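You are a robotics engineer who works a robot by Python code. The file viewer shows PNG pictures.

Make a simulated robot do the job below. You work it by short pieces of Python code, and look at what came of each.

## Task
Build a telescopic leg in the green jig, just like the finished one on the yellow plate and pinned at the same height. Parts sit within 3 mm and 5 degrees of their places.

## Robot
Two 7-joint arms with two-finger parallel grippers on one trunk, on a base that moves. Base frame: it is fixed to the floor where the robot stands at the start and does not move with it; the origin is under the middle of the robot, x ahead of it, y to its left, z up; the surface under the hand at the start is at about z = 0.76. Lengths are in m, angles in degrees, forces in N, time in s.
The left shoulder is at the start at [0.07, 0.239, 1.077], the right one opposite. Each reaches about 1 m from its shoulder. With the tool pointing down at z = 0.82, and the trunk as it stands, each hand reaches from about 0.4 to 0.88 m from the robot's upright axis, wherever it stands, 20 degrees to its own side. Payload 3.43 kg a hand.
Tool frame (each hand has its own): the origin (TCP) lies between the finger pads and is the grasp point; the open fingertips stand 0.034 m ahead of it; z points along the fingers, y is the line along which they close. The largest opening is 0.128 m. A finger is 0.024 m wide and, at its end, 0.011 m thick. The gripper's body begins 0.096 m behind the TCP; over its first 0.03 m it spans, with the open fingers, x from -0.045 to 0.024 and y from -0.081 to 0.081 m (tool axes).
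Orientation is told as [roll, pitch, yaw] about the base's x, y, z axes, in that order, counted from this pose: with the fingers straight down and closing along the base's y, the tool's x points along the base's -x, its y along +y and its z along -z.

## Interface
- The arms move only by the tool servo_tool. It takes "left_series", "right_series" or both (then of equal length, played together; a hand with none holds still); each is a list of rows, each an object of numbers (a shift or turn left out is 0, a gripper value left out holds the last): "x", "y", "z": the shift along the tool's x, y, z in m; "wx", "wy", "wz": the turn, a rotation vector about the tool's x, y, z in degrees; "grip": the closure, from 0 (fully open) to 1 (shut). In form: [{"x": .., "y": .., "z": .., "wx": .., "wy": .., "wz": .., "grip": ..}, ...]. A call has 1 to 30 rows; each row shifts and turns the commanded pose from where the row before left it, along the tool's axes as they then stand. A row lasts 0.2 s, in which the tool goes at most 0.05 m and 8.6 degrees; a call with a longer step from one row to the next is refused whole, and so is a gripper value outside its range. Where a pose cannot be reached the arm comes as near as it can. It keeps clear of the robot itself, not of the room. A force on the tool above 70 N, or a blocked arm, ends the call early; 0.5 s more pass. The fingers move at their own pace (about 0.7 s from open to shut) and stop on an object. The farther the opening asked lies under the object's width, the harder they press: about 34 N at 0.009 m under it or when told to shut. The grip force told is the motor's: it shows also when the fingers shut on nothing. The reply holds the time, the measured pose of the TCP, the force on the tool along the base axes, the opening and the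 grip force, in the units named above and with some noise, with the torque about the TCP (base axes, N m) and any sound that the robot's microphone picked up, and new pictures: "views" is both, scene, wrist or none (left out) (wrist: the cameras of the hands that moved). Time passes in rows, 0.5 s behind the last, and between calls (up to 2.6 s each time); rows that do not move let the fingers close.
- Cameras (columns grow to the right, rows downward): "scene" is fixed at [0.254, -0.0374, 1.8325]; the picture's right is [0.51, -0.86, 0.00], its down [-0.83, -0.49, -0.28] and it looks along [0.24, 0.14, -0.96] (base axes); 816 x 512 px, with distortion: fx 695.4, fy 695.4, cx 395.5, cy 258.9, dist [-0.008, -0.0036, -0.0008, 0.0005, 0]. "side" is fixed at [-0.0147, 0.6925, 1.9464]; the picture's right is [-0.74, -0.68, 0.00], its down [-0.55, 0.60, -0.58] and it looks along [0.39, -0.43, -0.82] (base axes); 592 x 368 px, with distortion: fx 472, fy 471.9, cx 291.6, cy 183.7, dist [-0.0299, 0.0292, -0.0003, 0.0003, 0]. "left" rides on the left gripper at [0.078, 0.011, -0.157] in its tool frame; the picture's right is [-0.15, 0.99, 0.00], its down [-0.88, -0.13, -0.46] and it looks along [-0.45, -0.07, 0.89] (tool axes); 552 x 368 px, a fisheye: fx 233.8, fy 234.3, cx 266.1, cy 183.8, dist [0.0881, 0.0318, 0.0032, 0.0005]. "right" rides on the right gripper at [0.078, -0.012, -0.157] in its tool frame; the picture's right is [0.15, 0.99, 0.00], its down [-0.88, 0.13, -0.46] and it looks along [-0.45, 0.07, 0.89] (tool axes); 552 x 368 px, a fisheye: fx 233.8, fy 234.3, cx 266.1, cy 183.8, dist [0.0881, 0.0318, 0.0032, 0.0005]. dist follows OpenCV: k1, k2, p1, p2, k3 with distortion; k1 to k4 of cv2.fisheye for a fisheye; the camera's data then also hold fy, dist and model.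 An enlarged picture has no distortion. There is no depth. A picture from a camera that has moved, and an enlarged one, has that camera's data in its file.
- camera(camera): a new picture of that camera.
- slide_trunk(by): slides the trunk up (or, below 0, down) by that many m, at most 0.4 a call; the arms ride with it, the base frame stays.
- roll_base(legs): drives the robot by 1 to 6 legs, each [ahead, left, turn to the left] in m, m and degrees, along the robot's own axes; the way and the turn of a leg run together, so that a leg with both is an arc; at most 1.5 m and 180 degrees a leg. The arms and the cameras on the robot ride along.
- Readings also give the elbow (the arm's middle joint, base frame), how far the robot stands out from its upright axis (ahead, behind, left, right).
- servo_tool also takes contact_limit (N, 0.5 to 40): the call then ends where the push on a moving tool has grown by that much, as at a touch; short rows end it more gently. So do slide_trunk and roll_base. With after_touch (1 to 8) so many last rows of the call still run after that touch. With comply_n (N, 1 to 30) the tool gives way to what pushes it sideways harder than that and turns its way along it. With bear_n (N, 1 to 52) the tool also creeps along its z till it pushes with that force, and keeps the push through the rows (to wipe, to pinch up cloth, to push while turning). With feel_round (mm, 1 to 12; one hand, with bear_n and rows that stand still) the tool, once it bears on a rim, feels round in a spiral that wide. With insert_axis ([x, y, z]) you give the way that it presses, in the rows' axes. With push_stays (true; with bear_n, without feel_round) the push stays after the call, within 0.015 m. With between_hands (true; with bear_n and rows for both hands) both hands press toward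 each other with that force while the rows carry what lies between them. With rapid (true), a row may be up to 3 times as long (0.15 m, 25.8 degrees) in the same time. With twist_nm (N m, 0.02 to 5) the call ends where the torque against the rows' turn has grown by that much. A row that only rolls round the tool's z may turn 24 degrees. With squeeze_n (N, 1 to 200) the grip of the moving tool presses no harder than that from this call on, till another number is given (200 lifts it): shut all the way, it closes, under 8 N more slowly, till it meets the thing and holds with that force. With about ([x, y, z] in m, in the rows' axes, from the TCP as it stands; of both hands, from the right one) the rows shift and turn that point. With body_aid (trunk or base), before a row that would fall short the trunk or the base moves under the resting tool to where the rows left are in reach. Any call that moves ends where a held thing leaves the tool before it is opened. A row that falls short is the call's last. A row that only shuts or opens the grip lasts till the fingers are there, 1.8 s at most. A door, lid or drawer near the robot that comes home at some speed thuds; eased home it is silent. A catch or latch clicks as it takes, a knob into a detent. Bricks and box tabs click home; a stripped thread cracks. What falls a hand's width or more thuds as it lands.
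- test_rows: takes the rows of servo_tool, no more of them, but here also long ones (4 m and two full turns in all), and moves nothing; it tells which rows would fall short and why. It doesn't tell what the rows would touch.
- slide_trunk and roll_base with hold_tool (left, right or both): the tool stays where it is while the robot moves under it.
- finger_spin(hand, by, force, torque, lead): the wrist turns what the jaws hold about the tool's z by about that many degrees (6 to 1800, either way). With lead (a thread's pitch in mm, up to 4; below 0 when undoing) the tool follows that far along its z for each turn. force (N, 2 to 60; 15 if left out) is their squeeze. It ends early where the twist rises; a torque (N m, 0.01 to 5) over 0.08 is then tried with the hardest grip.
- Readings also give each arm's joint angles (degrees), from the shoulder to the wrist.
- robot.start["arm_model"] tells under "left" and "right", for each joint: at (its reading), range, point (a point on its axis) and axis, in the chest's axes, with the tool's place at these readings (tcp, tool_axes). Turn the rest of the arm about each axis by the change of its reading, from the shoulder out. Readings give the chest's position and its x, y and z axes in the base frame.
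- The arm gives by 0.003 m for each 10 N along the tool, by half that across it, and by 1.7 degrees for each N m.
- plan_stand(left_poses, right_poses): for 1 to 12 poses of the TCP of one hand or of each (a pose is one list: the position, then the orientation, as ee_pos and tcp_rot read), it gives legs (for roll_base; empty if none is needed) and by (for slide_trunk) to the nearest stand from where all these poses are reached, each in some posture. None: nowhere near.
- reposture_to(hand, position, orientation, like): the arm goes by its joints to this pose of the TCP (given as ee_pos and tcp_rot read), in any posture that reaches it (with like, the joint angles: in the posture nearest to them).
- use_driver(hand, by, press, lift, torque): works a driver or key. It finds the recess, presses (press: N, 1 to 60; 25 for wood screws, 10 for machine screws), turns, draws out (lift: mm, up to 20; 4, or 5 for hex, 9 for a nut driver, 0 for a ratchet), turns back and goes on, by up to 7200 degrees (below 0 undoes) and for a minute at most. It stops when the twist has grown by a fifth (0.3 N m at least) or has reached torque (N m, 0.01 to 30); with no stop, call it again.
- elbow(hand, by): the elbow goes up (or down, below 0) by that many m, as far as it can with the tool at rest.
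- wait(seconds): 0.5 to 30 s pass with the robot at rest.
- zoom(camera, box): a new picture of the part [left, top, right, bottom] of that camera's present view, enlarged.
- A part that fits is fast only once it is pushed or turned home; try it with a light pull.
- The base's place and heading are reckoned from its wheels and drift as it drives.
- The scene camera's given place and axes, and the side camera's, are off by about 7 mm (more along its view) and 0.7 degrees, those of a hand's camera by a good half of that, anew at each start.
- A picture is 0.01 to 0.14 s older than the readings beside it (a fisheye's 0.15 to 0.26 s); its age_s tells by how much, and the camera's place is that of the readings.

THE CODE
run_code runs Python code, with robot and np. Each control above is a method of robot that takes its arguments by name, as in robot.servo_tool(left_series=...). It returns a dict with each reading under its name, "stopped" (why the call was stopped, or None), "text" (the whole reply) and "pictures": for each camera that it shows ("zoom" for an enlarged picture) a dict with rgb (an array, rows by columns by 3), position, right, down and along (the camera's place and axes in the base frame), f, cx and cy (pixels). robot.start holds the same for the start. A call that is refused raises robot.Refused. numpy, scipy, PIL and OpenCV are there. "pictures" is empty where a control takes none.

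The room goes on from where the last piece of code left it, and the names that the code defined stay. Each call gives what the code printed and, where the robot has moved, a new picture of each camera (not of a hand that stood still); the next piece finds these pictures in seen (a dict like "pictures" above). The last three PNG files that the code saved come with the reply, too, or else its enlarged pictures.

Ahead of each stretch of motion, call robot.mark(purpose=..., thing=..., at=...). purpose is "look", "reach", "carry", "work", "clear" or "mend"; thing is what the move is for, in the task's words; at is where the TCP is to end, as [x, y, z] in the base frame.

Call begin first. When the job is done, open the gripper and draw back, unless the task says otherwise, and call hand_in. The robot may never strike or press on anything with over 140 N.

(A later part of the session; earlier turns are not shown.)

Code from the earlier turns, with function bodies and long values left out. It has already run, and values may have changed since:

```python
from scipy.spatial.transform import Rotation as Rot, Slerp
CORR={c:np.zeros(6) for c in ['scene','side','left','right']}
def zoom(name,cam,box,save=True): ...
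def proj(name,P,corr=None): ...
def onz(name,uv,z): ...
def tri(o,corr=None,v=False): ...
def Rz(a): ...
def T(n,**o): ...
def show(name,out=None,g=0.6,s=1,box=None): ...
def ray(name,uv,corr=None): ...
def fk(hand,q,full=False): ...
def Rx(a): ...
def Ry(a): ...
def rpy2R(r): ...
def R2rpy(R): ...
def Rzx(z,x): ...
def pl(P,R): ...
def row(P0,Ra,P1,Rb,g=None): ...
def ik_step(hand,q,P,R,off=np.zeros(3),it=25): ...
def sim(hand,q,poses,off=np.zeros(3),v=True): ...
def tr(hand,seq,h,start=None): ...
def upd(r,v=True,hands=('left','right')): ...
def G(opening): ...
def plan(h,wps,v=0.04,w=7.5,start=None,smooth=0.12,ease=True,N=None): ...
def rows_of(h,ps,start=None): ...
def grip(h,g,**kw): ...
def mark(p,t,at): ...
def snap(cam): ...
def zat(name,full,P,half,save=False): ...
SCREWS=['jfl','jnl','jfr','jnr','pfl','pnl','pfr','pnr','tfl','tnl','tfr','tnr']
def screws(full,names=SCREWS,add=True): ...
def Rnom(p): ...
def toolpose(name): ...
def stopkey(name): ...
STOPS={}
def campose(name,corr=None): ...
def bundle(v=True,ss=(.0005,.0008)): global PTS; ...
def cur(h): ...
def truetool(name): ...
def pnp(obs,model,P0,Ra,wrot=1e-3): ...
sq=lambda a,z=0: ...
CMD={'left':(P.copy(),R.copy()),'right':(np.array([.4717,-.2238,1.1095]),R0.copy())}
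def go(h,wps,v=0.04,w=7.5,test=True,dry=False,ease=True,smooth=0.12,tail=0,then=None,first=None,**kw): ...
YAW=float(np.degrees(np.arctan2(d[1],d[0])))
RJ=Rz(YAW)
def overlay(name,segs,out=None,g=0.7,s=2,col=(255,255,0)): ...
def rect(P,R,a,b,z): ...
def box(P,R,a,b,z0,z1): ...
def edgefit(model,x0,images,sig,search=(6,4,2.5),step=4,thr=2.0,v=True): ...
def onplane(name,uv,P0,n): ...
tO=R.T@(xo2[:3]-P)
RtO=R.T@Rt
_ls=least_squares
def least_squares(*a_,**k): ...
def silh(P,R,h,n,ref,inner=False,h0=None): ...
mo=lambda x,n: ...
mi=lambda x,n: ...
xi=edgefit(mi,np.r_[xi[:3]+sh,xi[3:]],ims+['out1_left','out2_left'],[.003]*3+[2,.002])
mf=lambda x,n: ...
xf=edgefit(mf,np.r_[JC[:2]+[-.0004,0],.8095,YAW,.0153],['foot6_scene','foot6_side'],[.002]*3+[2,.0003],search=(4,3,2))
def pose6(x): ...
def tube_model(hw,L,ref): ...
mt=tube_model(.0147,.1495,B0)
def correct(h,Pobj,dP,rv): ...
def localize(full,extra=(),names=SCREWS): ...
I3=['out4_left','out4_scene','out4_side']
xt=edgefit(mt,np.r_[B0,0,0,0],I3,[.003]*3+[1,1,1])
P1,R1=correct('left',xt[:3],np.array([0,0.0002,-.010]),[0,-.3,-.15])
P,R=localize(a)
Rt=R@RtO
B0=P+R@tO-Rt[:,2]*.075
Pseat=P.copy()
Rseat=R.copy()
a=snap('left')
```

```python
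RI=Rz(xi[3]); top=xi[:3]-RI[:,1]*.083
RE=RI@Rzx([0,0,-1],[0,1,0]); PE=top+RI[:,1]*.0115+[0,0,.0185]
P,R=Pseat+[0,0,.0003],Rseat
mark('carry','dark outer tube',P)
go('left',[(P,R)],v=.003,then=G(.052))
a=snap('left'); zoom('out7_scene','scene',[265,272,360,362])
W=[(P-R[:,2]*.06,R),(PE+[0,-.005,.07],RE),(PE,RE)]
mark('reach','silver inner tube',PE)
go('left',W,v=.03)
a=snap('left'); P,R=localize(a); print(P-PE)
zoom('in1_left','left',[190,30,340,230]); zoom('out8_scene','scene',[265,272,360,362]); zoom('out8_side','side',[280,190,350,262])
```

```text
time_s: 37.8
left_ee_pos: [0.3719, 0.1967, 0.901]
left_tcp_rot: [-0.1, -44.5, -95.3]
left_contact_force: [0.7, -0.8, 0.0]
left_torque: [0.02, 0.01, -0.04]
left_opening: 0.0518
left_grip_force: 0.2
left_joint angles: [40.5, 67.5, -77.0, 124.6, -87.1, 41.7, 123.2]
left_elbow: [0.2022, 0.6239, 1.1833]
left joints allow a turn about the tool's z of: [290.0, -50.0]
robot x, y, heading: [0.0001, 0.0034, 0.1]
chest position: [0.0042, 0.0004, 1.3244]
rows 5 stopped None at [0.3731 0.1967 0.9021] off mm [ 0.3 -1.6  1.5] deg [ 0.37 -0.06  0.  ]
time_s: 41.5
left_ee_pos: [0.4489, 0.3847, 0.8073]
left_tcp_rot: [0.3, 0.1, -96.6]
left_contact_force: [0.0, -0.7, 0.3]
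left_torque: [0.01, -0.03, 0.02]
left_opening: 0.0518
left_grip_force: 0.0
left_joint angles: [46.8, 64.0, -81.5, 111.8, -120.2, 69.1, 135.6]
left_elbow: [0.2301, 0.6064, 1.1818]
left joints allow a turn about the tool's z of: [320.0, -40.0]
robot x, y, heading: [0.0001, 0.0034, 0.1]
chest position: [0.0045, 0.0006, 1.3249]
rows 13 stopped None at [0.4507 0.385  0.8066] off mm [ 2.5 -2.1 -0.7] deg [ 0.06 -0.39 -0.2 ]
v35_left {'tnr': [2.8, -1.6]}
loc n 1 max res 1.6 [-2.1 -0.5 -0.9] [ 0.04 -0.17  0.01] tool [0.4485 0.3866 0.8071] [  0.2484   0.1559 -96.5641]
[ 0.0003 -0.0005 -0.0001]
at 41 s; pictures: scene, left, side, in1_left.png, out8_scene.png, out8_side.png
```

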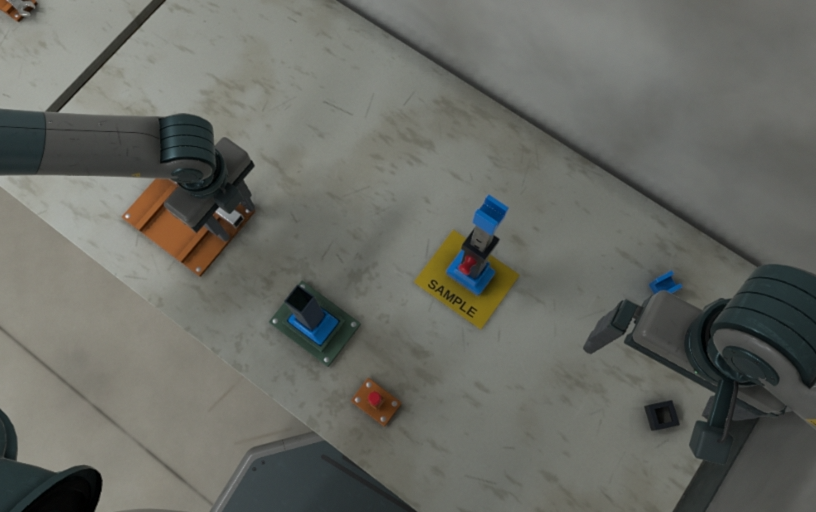

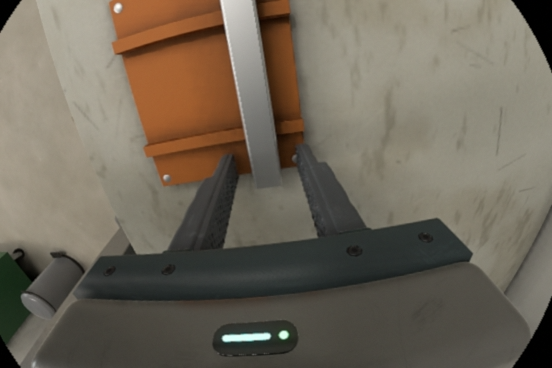

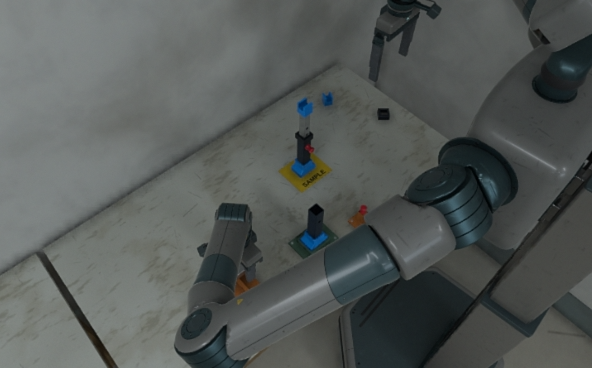

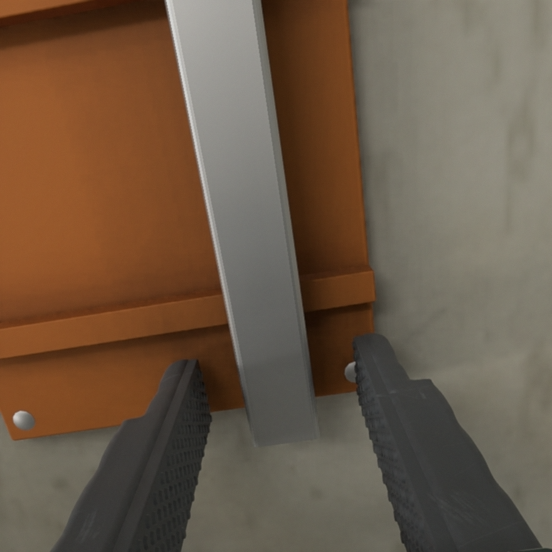

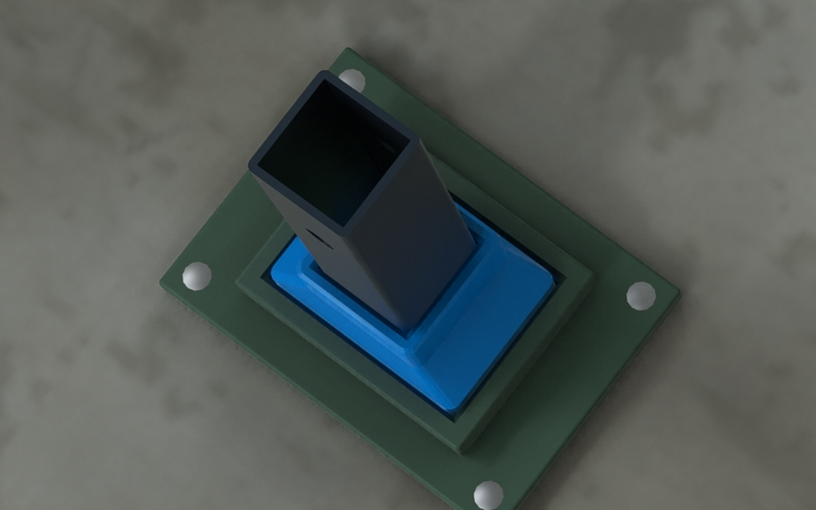

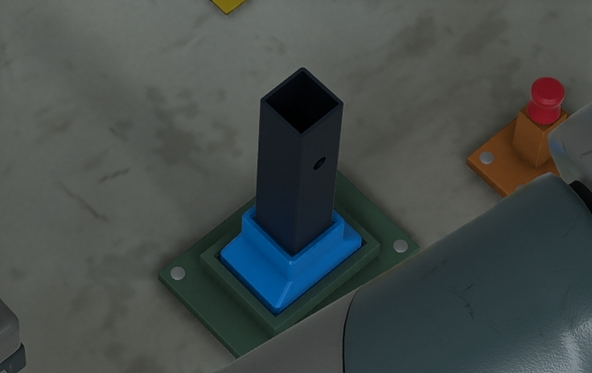

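```python
CMD['left']=(P,R)
xi2=edgefit(mi,xi,['in1_left'],[.003,.003,.0001,1,.0001]); print(xi2-xi)
top2=xi2[:3]-Rz(xi2[3])[:,1]*.083; tI=R.T@(top2-P); tI[1]=0; print('top end in tool',tI)
o4=[tri(dict(out8_scene=u,out8_side=v),v=True) for u,v in(((325,79),(266,99.5)),((412,139),(303,72)),((345,227),(339,102.5)),((257,166),(302,132)))]
print(o4); OT=np.mean([o[0] for o in o4],0)
xot=edgefit(mf,np.r_[OT,YAW,.013],['out8_scene','out8_side'],[.002]*3+[2,.001],search=(3,2)); print('outer top',xot)
print('hole',RJ.T@(onplane('out8_side',(319.5,164),xot[:3]-RJ[:,0]*.015,RJ[:,0])-xot[:3]))
grip('left',1)
a=snap('left'); zoom('in2_left','left',[170,0,350,230])
RF=Rz(xot[3])@Rzx([0,-1,0],[0,0,-1]); PF=xot[:3]+[0,0,.008+.180]-RF@tI; print(PF)
mark('carry','silver inner tube',PF-[0,0,.158])
RXJ=lambda t: RJ@Rx(t)@RJ.T
go('left',[(P+[0,0,.055],RXJ(-10)@R)],v=.025)
a=snap('left'); zoom('in3_left','left',[170,0,350,230])
```

```text
edgefit n 58 median 0.24
[ 0.0006 -0.0003  0.      0.0757  0.0001]
top end in tool [-0.0113  0.      0.0183]
[(array([0.3846, 0.1979, 0.9308]), {'out8_scene': [0.0, -0.1], 'out8_side': [0.1, 0.0]}), (array([0.3827, 0.1727, 0.9288]), {'out8_scene': [-0.2, 0.9], 'out8_side': [-0.4, -0.2]}), (array([0.3571, 0.1748, 0.9302]), {'out8_scene': [0.2, -1.1], 'out8_side': [0.5, 0.2]}), (array([0.359 , 0.2003, 0.9314]), {'out8_scene': [0.3, -1.3], 'out8_side': [0.6, 0.3]})]
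edgefit n 140 median 0.13
outer top [ 0.3704  0.1862  0.9325 -5.4445  0.0129]
hole [-0.015   0.0011 -0.0418]
time_s: 42.0
left_ee_pos: [0.4488, 0.3847, 0.8073]
left_tcp_rot: [0.2, 0.1, -96.5]
left_contact_force: [-0.5, 0.4, -0.3]
left_mean force: [-0.36, 0.17, 0.34]
left_torque: [0.03, 0.04, 0.09]
left_opening: 0.0214
left_grip_force: 33.7
left_joint angles: [46.8, 63.9, -81.5, 111.8, -120.1, 69.3, 135.6]
left_elbow: [0.2305, 0.6083, 1.179]
left joints allow a turn about the tool's z of: [320.0, -40.0]
robot x, y, heading: [0.0001, 0.0034, 0.1]
chest position: [0.0044, 0.0006, 1.3249]
[0.3721 0.2045 1.1091]
time_s: 43.5
left_ee_pos: [0.4491, 0.3845, 0.8621]
left_tcp_rot: [0.4, -9.8, -96.5]
left_contact_force: [0.4, -0.2, -1.6]
left_torque: [-0.2, 0.0, 0.01]
left_opening: 0.0215
left_grip_force: 34.0
left_joint angles: [48.6, 69.9, -77.0, 113.8, -106.0, 65.7, 126.8]
left_elbow: [0.2079, 0.631, 1.2133]
left joints allow a turn about the tool's z of: [300.0, -40.0]
robot x, y, heading: [0.0001, 0.0034, 0.1]
chest position: [0.0045, 0.0009, 1.3249]
rows 5 stopped None at [0.4524 0.3834 0.8627] off mm [ 3.9 -3.3  0.6] deg [-0.01 -0.29  0.11]
at 43 s; pictures: scene, left, side, in2_left.png, in3_left.png
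```

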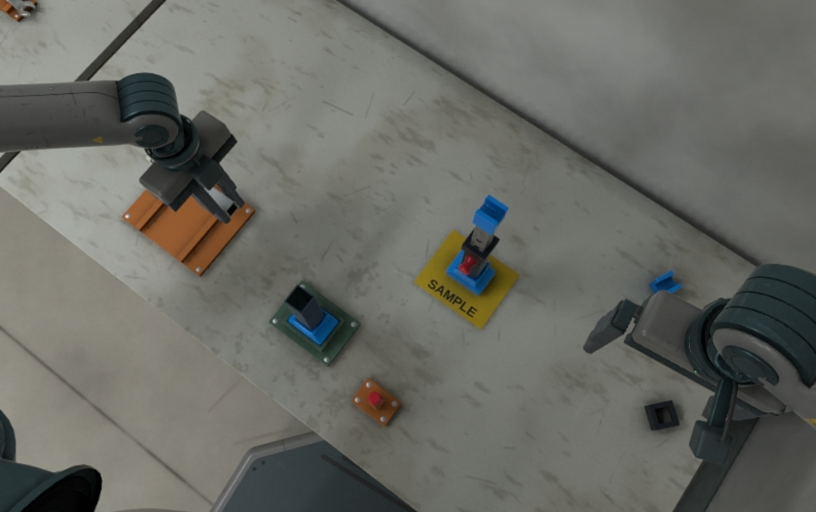

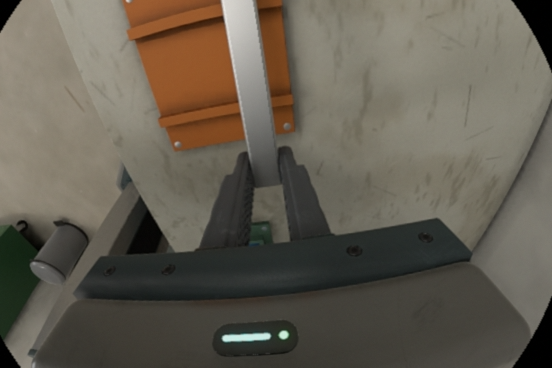

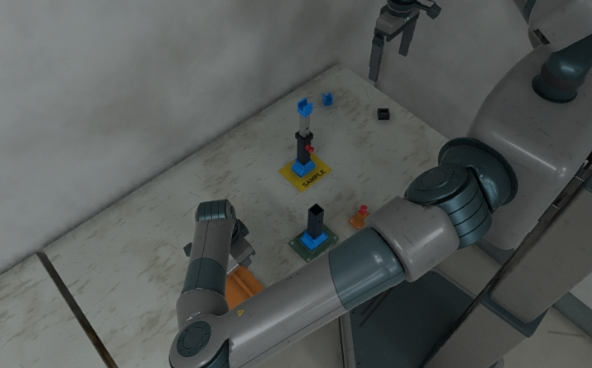

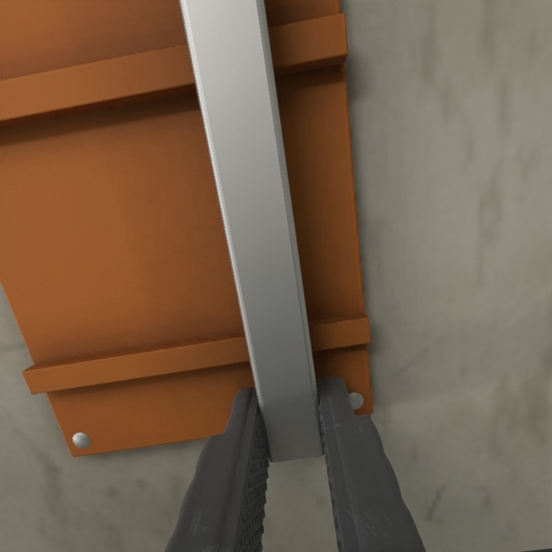

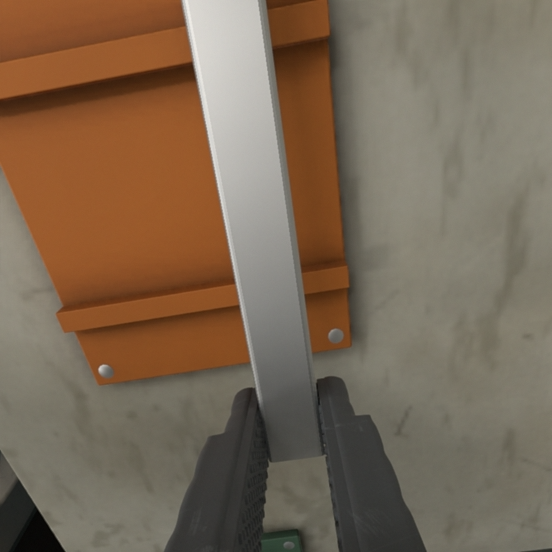

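```python
W=[([.415,.31,1.085],RXJ(-62)@R),(PF+[.001,.008,.018],RXJ(1)@RF),(PF,RF)]
ps=go('left',W,dry=True)
for p_,R_,g_ in ps: print(np.round(p_+R_@(tI+[.18,0,0])-xot[:3],3),end=' ')
go('left',W)
a=snap('left'); P,R=localize(a)
zoom('in4_scene','scene',[235,235,360,362]); zoom('in4_side','side',[270,150,360,262]); zoom('sample3_left','left',[330,0,470,170])
```

```text
13 every row is in reach
[ 0.095  0.357 -0.114] [ 0.091  0.344 -0.106] [ 0.085  0.323 -0.094] [ 0.079  0.299 -0.08 ] [ 0.073  0.273 -0.064] [ 0.066  0.245 -0.046] [ 0.059  0.216 -0.026] [ 0.051  0.181 -0.008] [0.038 0.135 0.   ] [0.023 0.087 0.008] [0.009 0.039 0.017] [0.003 0.012 0.014] [0.    0.    0.008] time_s: 46.6
left_ee_pos: [0.3739, 0.2018, 1.1099]
left_tcp_rot: [-38.3, -89.5, -57.2]
left_contact_force: [0.4, 0.2, -1.6]
left_torque: [0.05, 0.01, -0.01]
left_opening: 0.0215
left_grip_force: 33.8
left_joint angles: [36.4, 76.6, -66.3, 122.5, -11.1, 50.2, 67.4]
left_elbow: [0.1556, 0.651, 1.2305]
left joints allow a turn about the tool's z of: [310.0, -110.0]
robot x, y, heading: [0.0001, 0.0034, 0.1]
chest position: [0.0042, 0.0008, 1.3246]
rows 13 stopped None at [0.3755 0.2028 1.1108] off mm [ 3.4 -1.6  1.7] deg [0.43 0.24 0.14]
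v42_left {}
loc n 0 max res 0.0 [0. 0. 0.] [0. 0. 0.] tool [0.3755 0.2028 1.1108] [-34.6553 -89.5074 -60.6481]
at 47 s; pictures: scene, left, side, in4_scene.png, in4_side.png, sample3_left.png
```

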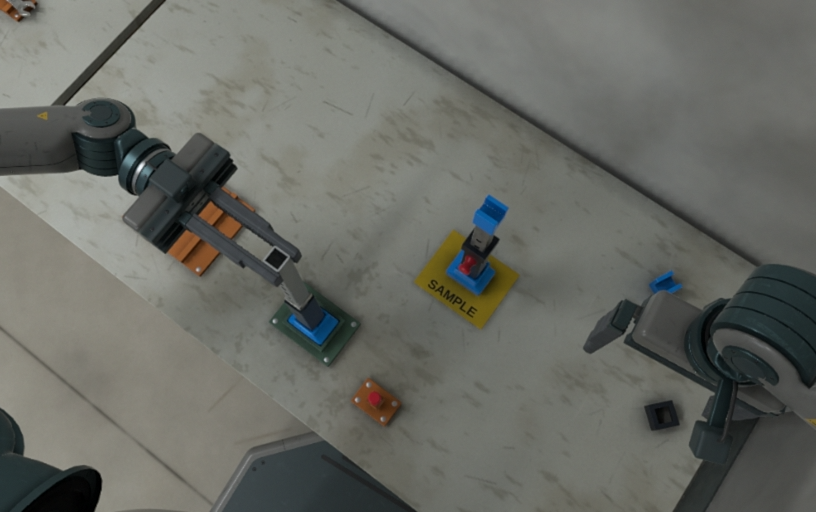

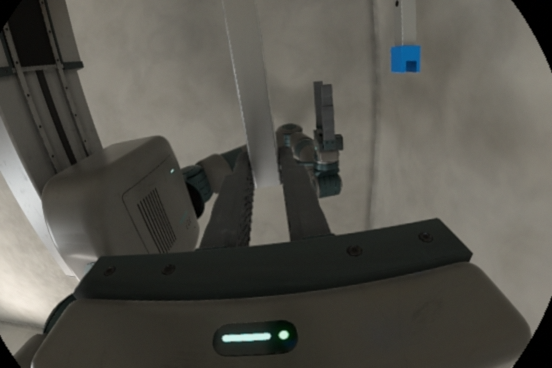

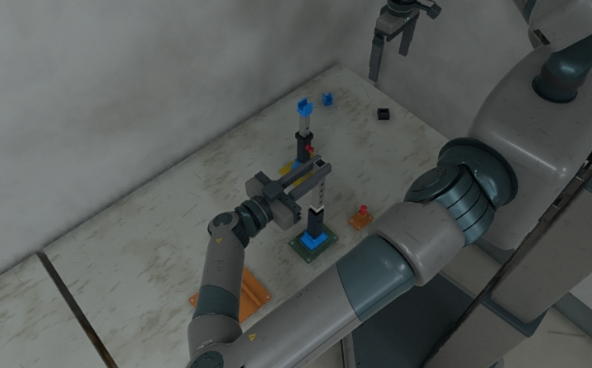

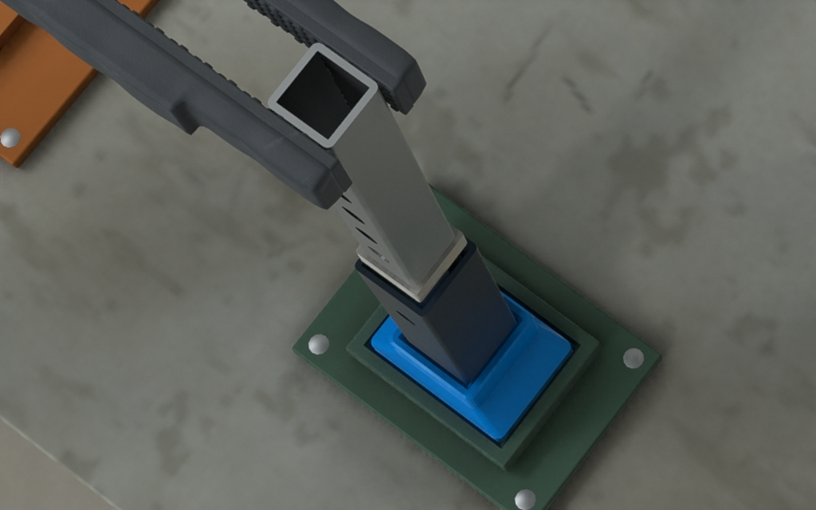

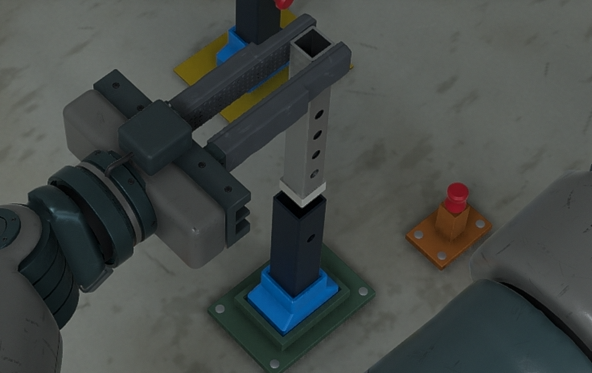

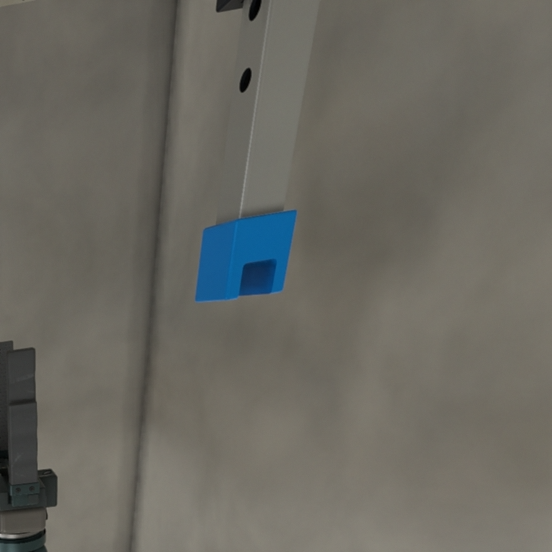

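```python
zoom('in5_scene','scene',[250,243,340,328],False); zoom('in5_side','side',[285,157,345,219],False)
P,R=CMD['left']; T0=P+R@tI
def inner_model(ref):
    def m(x,n):
        P,R=pose6(x)   # P = top end
        s=silh(P-R[:,2]*.083,R,[.0107,.0107,.083],n,(ref-[0,0,.083],RJ))
        s=[e for e in s if max(e[0][2],e[1][2])>ref[2]-.05]
        return s+rect(P,R,.009,.009,0)
    return m
mI=inner_model(T0); I2=['in5_scene','in5_side']
t4=[tri(dict(in4_scene=u,in4_side=v)) for u,v in(((319,51),(294,42)),((369,86),(311,29)),((328,139),(330,43)),((277,102),(312,57)))]; print(np.mean(t4,0),T0)
xI=edgefit(mI,np.r_[np.mean(t4,0),0,0,.5],I2,[.003]*3+[2,2,2],search=(8,5,3,2)); Pt,Rt=pose6(xI); Bt=Pt-Rt[:,2]*.18
print(xI,Bt,RJ.T@(Bt-xot[:3]))
for n in I2: overlay(n,mI(xI,n)+mf(xot,n)+rect(Pt,Rt,.0126,.0126,-.166))
show('in5_side',s=2)
```

```text
[0.3718 0.1842 1.1211] [0.3704 0.1862 1.1205]
edgefit n 254 median 0.67
[ 0.3711  0.1842  1.1212  0.8439 -0.0329  0.1095] [0.3712 0.1869 0.9412] [0.0007 0.0007 0.0088]
at 47 s; pictures: in5_scene_ov.png, in5_side_ov.png, in5_side.png
```

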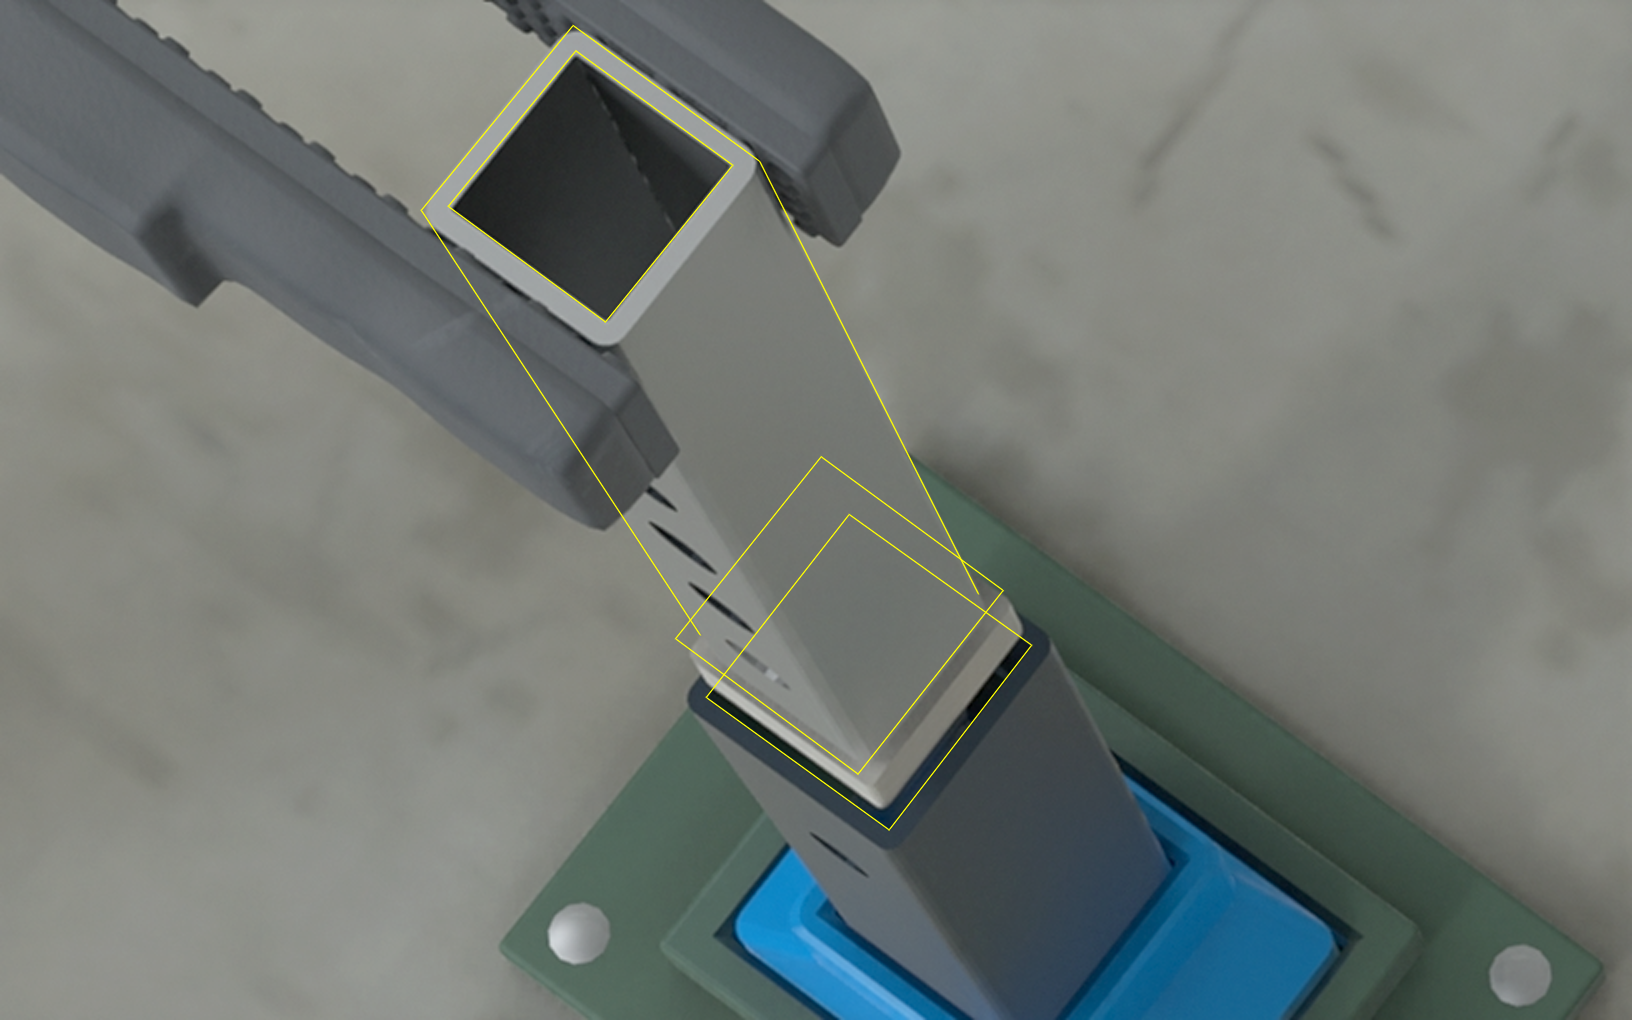

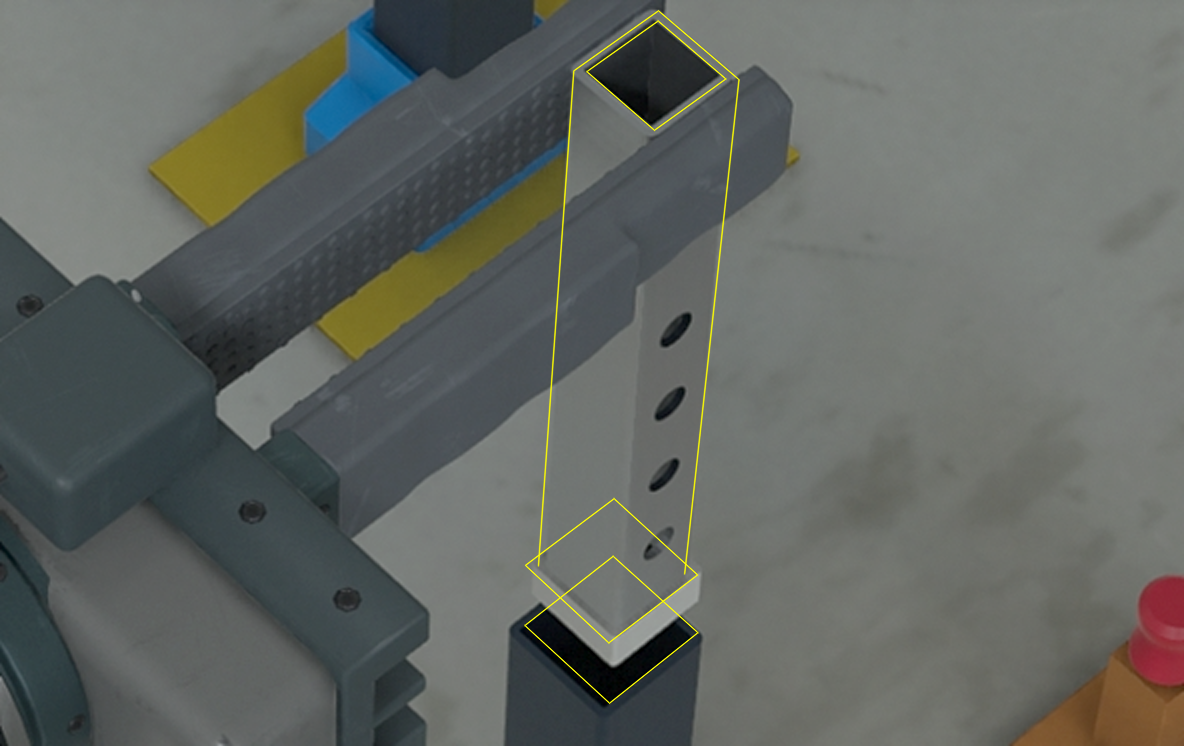

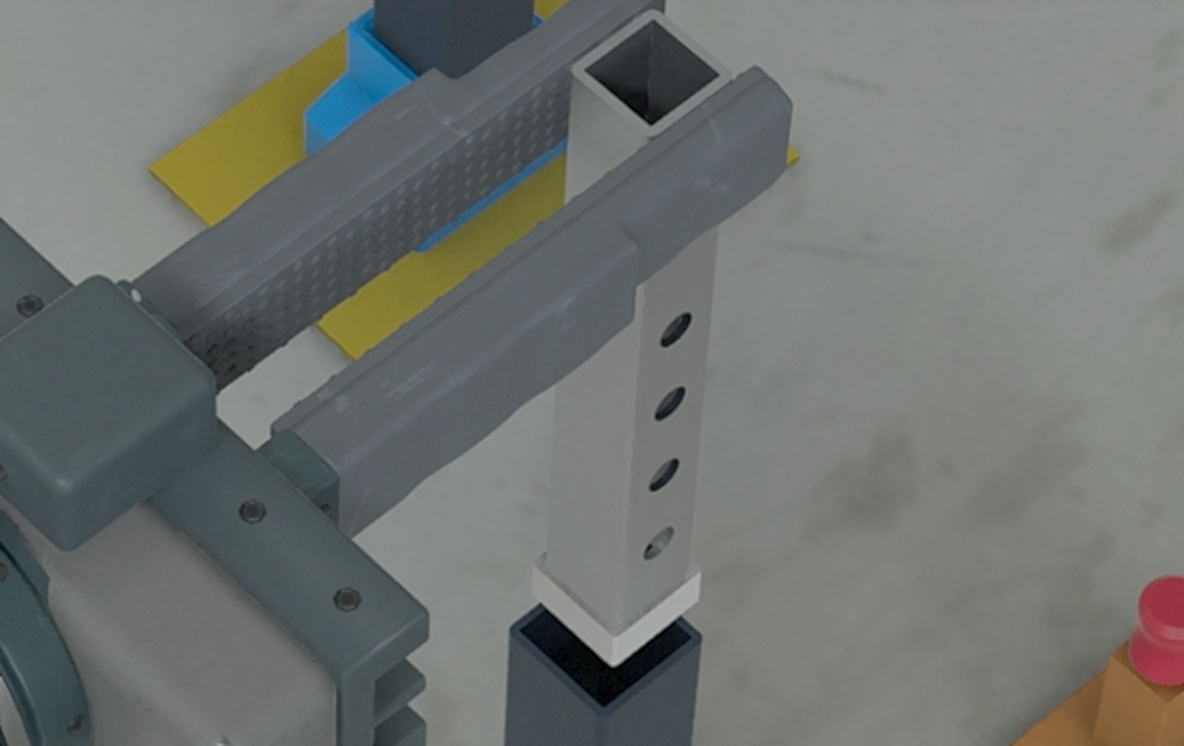

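```python
h2=lambda u,v:((u+.5)/2-.5,(v+.5)/2-.5)
M=sq(.009); M.update({f'h{i}':np.array([-.011,0,-.0693-.025*i]) for i in range(4)})
ob=[('in5_side',k,h2(*u)) for k,u in dict(fl=(586,70),fr=(655,19),nr=(720,73),nl=(651,126),h0=(676,330),h1=(670,403),h2=(664,474),h3=(658,542)).items()]
ob+=[('in5_scene',k,h2(*u)) for k,u in dict(fl=(578,56),fr=(732,166),nr=(605,320),nl=(453,207),h1=(683,548),h2=(721,608),h3=(758,665)).items()]
Pt,Rt,e=pnp(ob,M,T0,RJ); rv=Rot.from_matrix(Rt@RJ.T).as_rotvec(degrees=True); print(Pt,rv,e,Pt-Rt[:,2]*.18)
def mI2(x,n):
    P,R=pose6(x); s=rect(P,R,.009,.009,0); pg=rect(P,R,x[6],x[6],x[7]); pb=rect(P,R,x[6],x[6],x[8])
    V=lambda sx,sy,z0,z1:(P+R@np.array([sx*.0105,sy*.0105,z0]),P+R@np.array([sx*.0105,sy*.0105,z1]))
    if 'side' in n: return s+pg[2:]+pb[2:]+[V(1,1,-.09,-.16),V(-1,-1,-.06,-.16)]
    return s+pg[1:2]+pb[1:3]+[V(1,-1,-.03,-.16)]
xI=edgefit(mI2,np.r_[Pt,rv,.0126,-.166,-.175],I2,[.003]*3+[2,2,2,.0005,.001,.001],search=(3,2.5,2)); Pt,Rt=pose6(xI); Bt=Pt-Rt[:,2]*.18
def mO(x,n):
    a_=rect(x[:3],Rz(x[3]),x[4],x[4],0); b_=rect(x[:3],Rz(x[3]),x[5],x[5],0)
    return a_+(b_[:2] if 'side' in n else [b_[0],b_[3]])
xot=edgefit(mO,np.r_[OT,-5.5,.013,.015],['out8_scene','out8_side'],[.002]*3+[2,.001,.001],search=(4,3,2),thr=1.5); print('outer top',xot)
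print(xI,Bt,RJ.T@(Bt-xot[:3]))
for n in I2: overlay(n,mI2(xI,n)+mf(xot,n))
overlay('out8_side',mO(xot,'out8_side'),g=.5)
```

```text
[0.3712 0.1841 1.1209] [0.162  0.3195 0.0452] [ 0.   0.8  1.2  0.7  2.5  2.5  1.3  2.   1.6 -0.2  1.6  0.1  1.7  0.   1.9  0.2  0.3 -2.6  1.4 -0.7  1.1  0.5 -1.2 -0.5 -0.2 -1.4  0.  -1.1 -0.2 -0.8  0.
  0.   0. ] [0.3702 0.1846 0.941 ]
edgefit n 334 median 0.36
edgefit n 232 median 0.22
outer top [ 0.3707  0.1868  0.9301 -5.4558  0.0129  0.015 ]
[ 0.371   0.1842  1.1208  0.3253  0.0041  0.3039  0.0135 -0.1636 -0.1751] [0.371  0.1852 0.9408] [ 0.0004 -0.0015  0.0107]
at 47 s; pictures: in5_scene_ov.png, in5_side_ov.png, out8_side_ov.png
```

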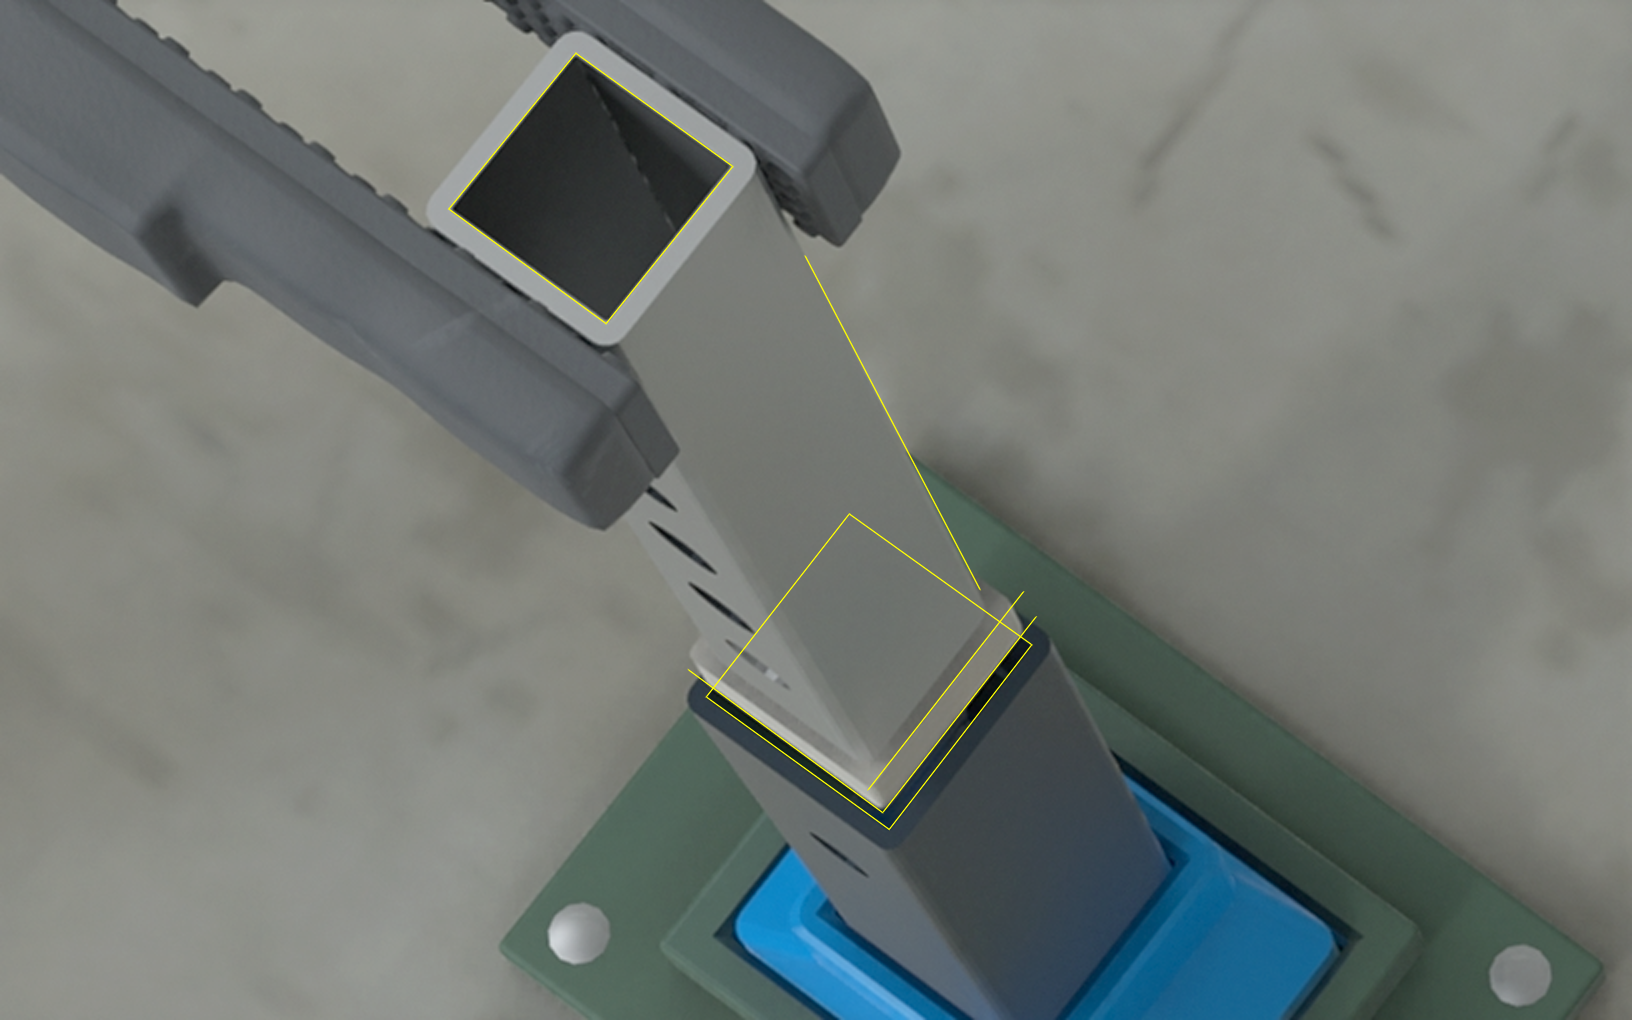

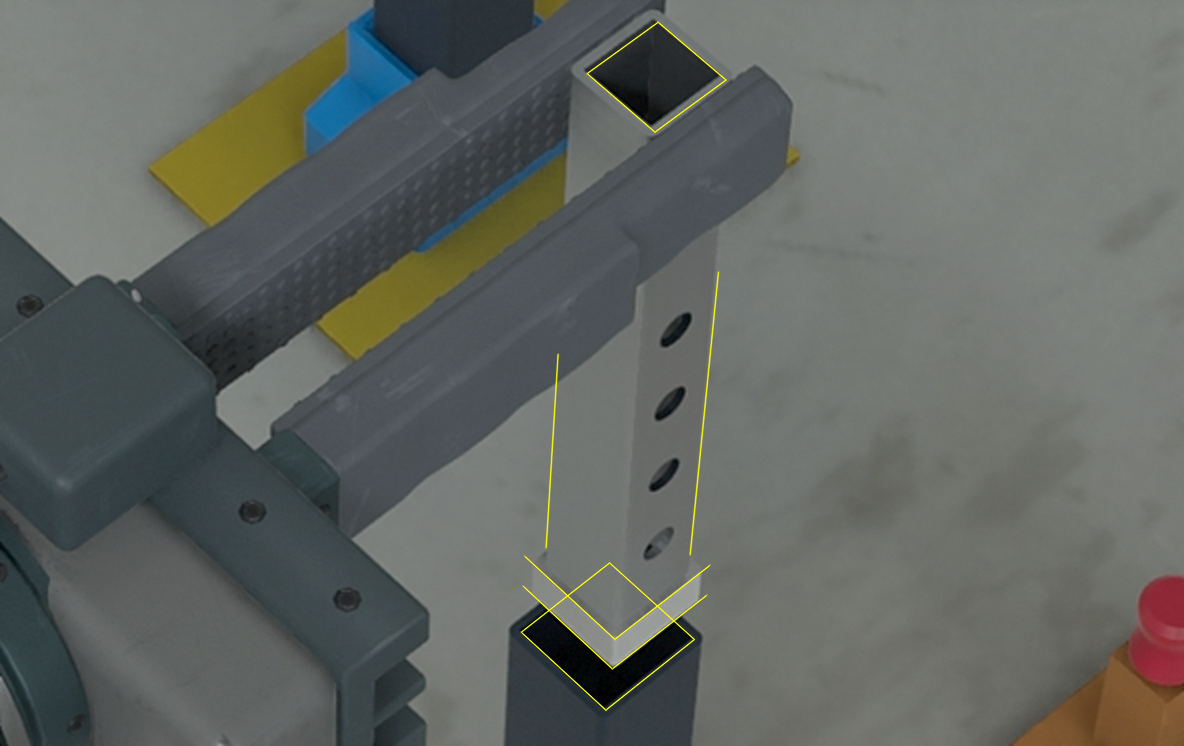

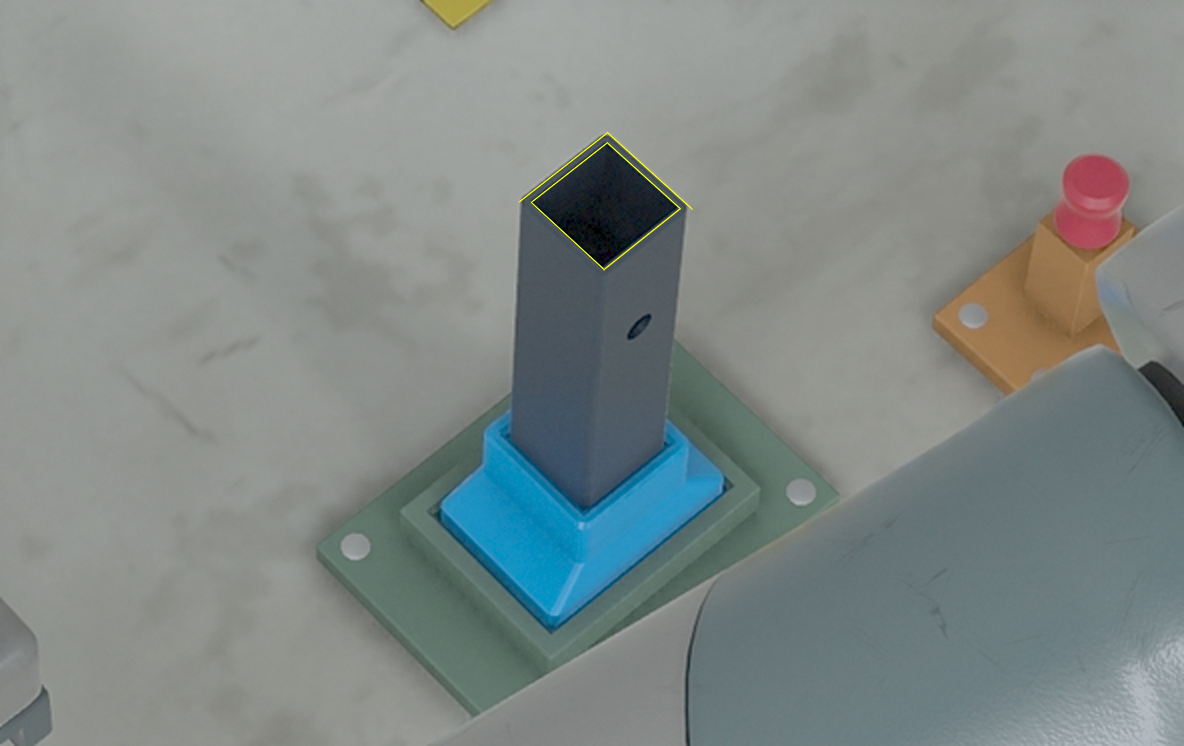

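```python
P,R=CMD['left']; Rtool=Rt@Rzx([0,-1,0],[0,0,-1]); CMD['left']=(Pt-R@tI,R)
P1,R1=correct('left',Bt,np.array([0.0001,0.0016,-.005]),[-.25,-.12,.3])
mark('carry','silver inner tube',P1-[0,0,.156])
go('left',[(P1,R1),(P1-[0,0,.022],R1)],v=.003,contact_limit=6)
```

```text
time_s: 49.5
left_ee_pos: [0.3733, 0.2033, 1.0826]
left_tcp_rot: [91.5, -89.9, 173.5]
left_contact_force: [-0.7, 0.9, -2.3]
left_torque: [0.12, 0.02, -0.01]
left_opening: 0.0215
left_grip_force: 34.2
left_joint angles: [33.6, 75.1, -66.9, 119.9, -11.1, 51.0, 63.3]
left_elbow: [0.1573, 0.6457, 1.2155]
left joints allow a turn about the tool's z of: [300.0, -120.0]
robot x, y, heading: [0.0001, 0.0034, 0.1]
chest position: [0.0042, 0.0009, 1.3246]
rows 12 stopped None at [0.374  0.2041 1.0836] off mm [ 1.7 -0.7  1.1] deg [0.22 0.08 0.26]
at 49 s; pictures: scene, left, side
```

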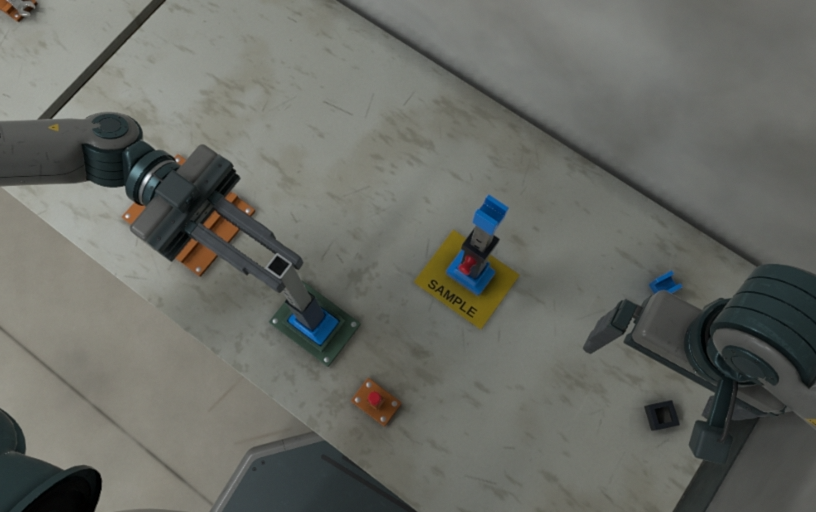

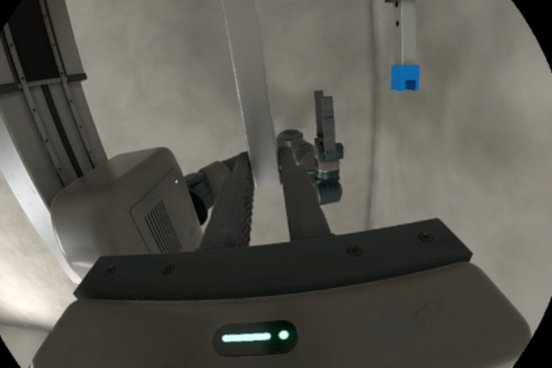

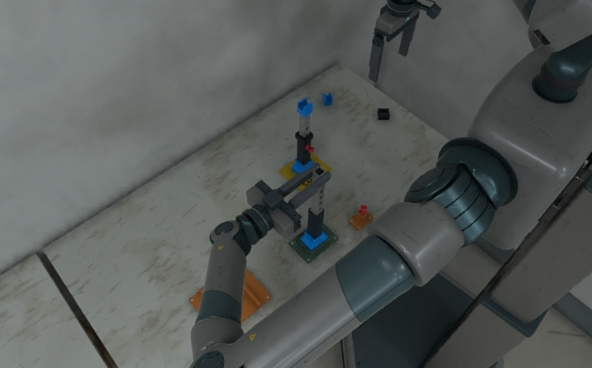

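```python
P,R=CMD['left']
go('left',[(P-[0,0,.138],R)],v=.005,contact_limit=6)
a=snap('left'); zoom('in6_left','left',[205,20,325,200]); zoom('in6_scene','scene',[262,265,347,345]); zoom('in6_side','side',[285,185,345,250])
```

```text
time_s: 56.2
left_ee_pos: [0.374, 0.2049, 0.9494]
left_tcp_rot: [-148.0, -89.8, 53.0]
left_contact_force: [-0.8, 0.4, 1.4]
left_torque: [0.14, 0.02, 0.01]
left_opening: 0.0215
left_grip_force: 34.1
left_joint angles: [25.9, 64.7, -70.0, 103.0, -14.2, 57.4, 52.4]
left_elbow: [0.1713, 0.613, 1.144]
left joints allow a turn about the tool's z of: [270.0, -160.0]
robot x, y, heading: [0.0001, 0.0034, 0.1]
chest position: [0.0041, 0.0007, 1.3245]
stopped in row 30 (left hand): the force on the tool changed by as much as was asked; the commanded pose now lies on the row's line, as far along as the tool got
rows 30 stopped stopped in row 30 (left hand): the force on the tool changed by as much as was asked; the commanded pose now lies on the row's line, as far along as the tool got at [0.3758 0.2051 0.9504] off mm [3.4 0.3 5.9] deg [0.16 0.12 0.31]
at 56 s; pictures: scene, left, side, in6_left.png, in6_scene.png, in6_side.png
```

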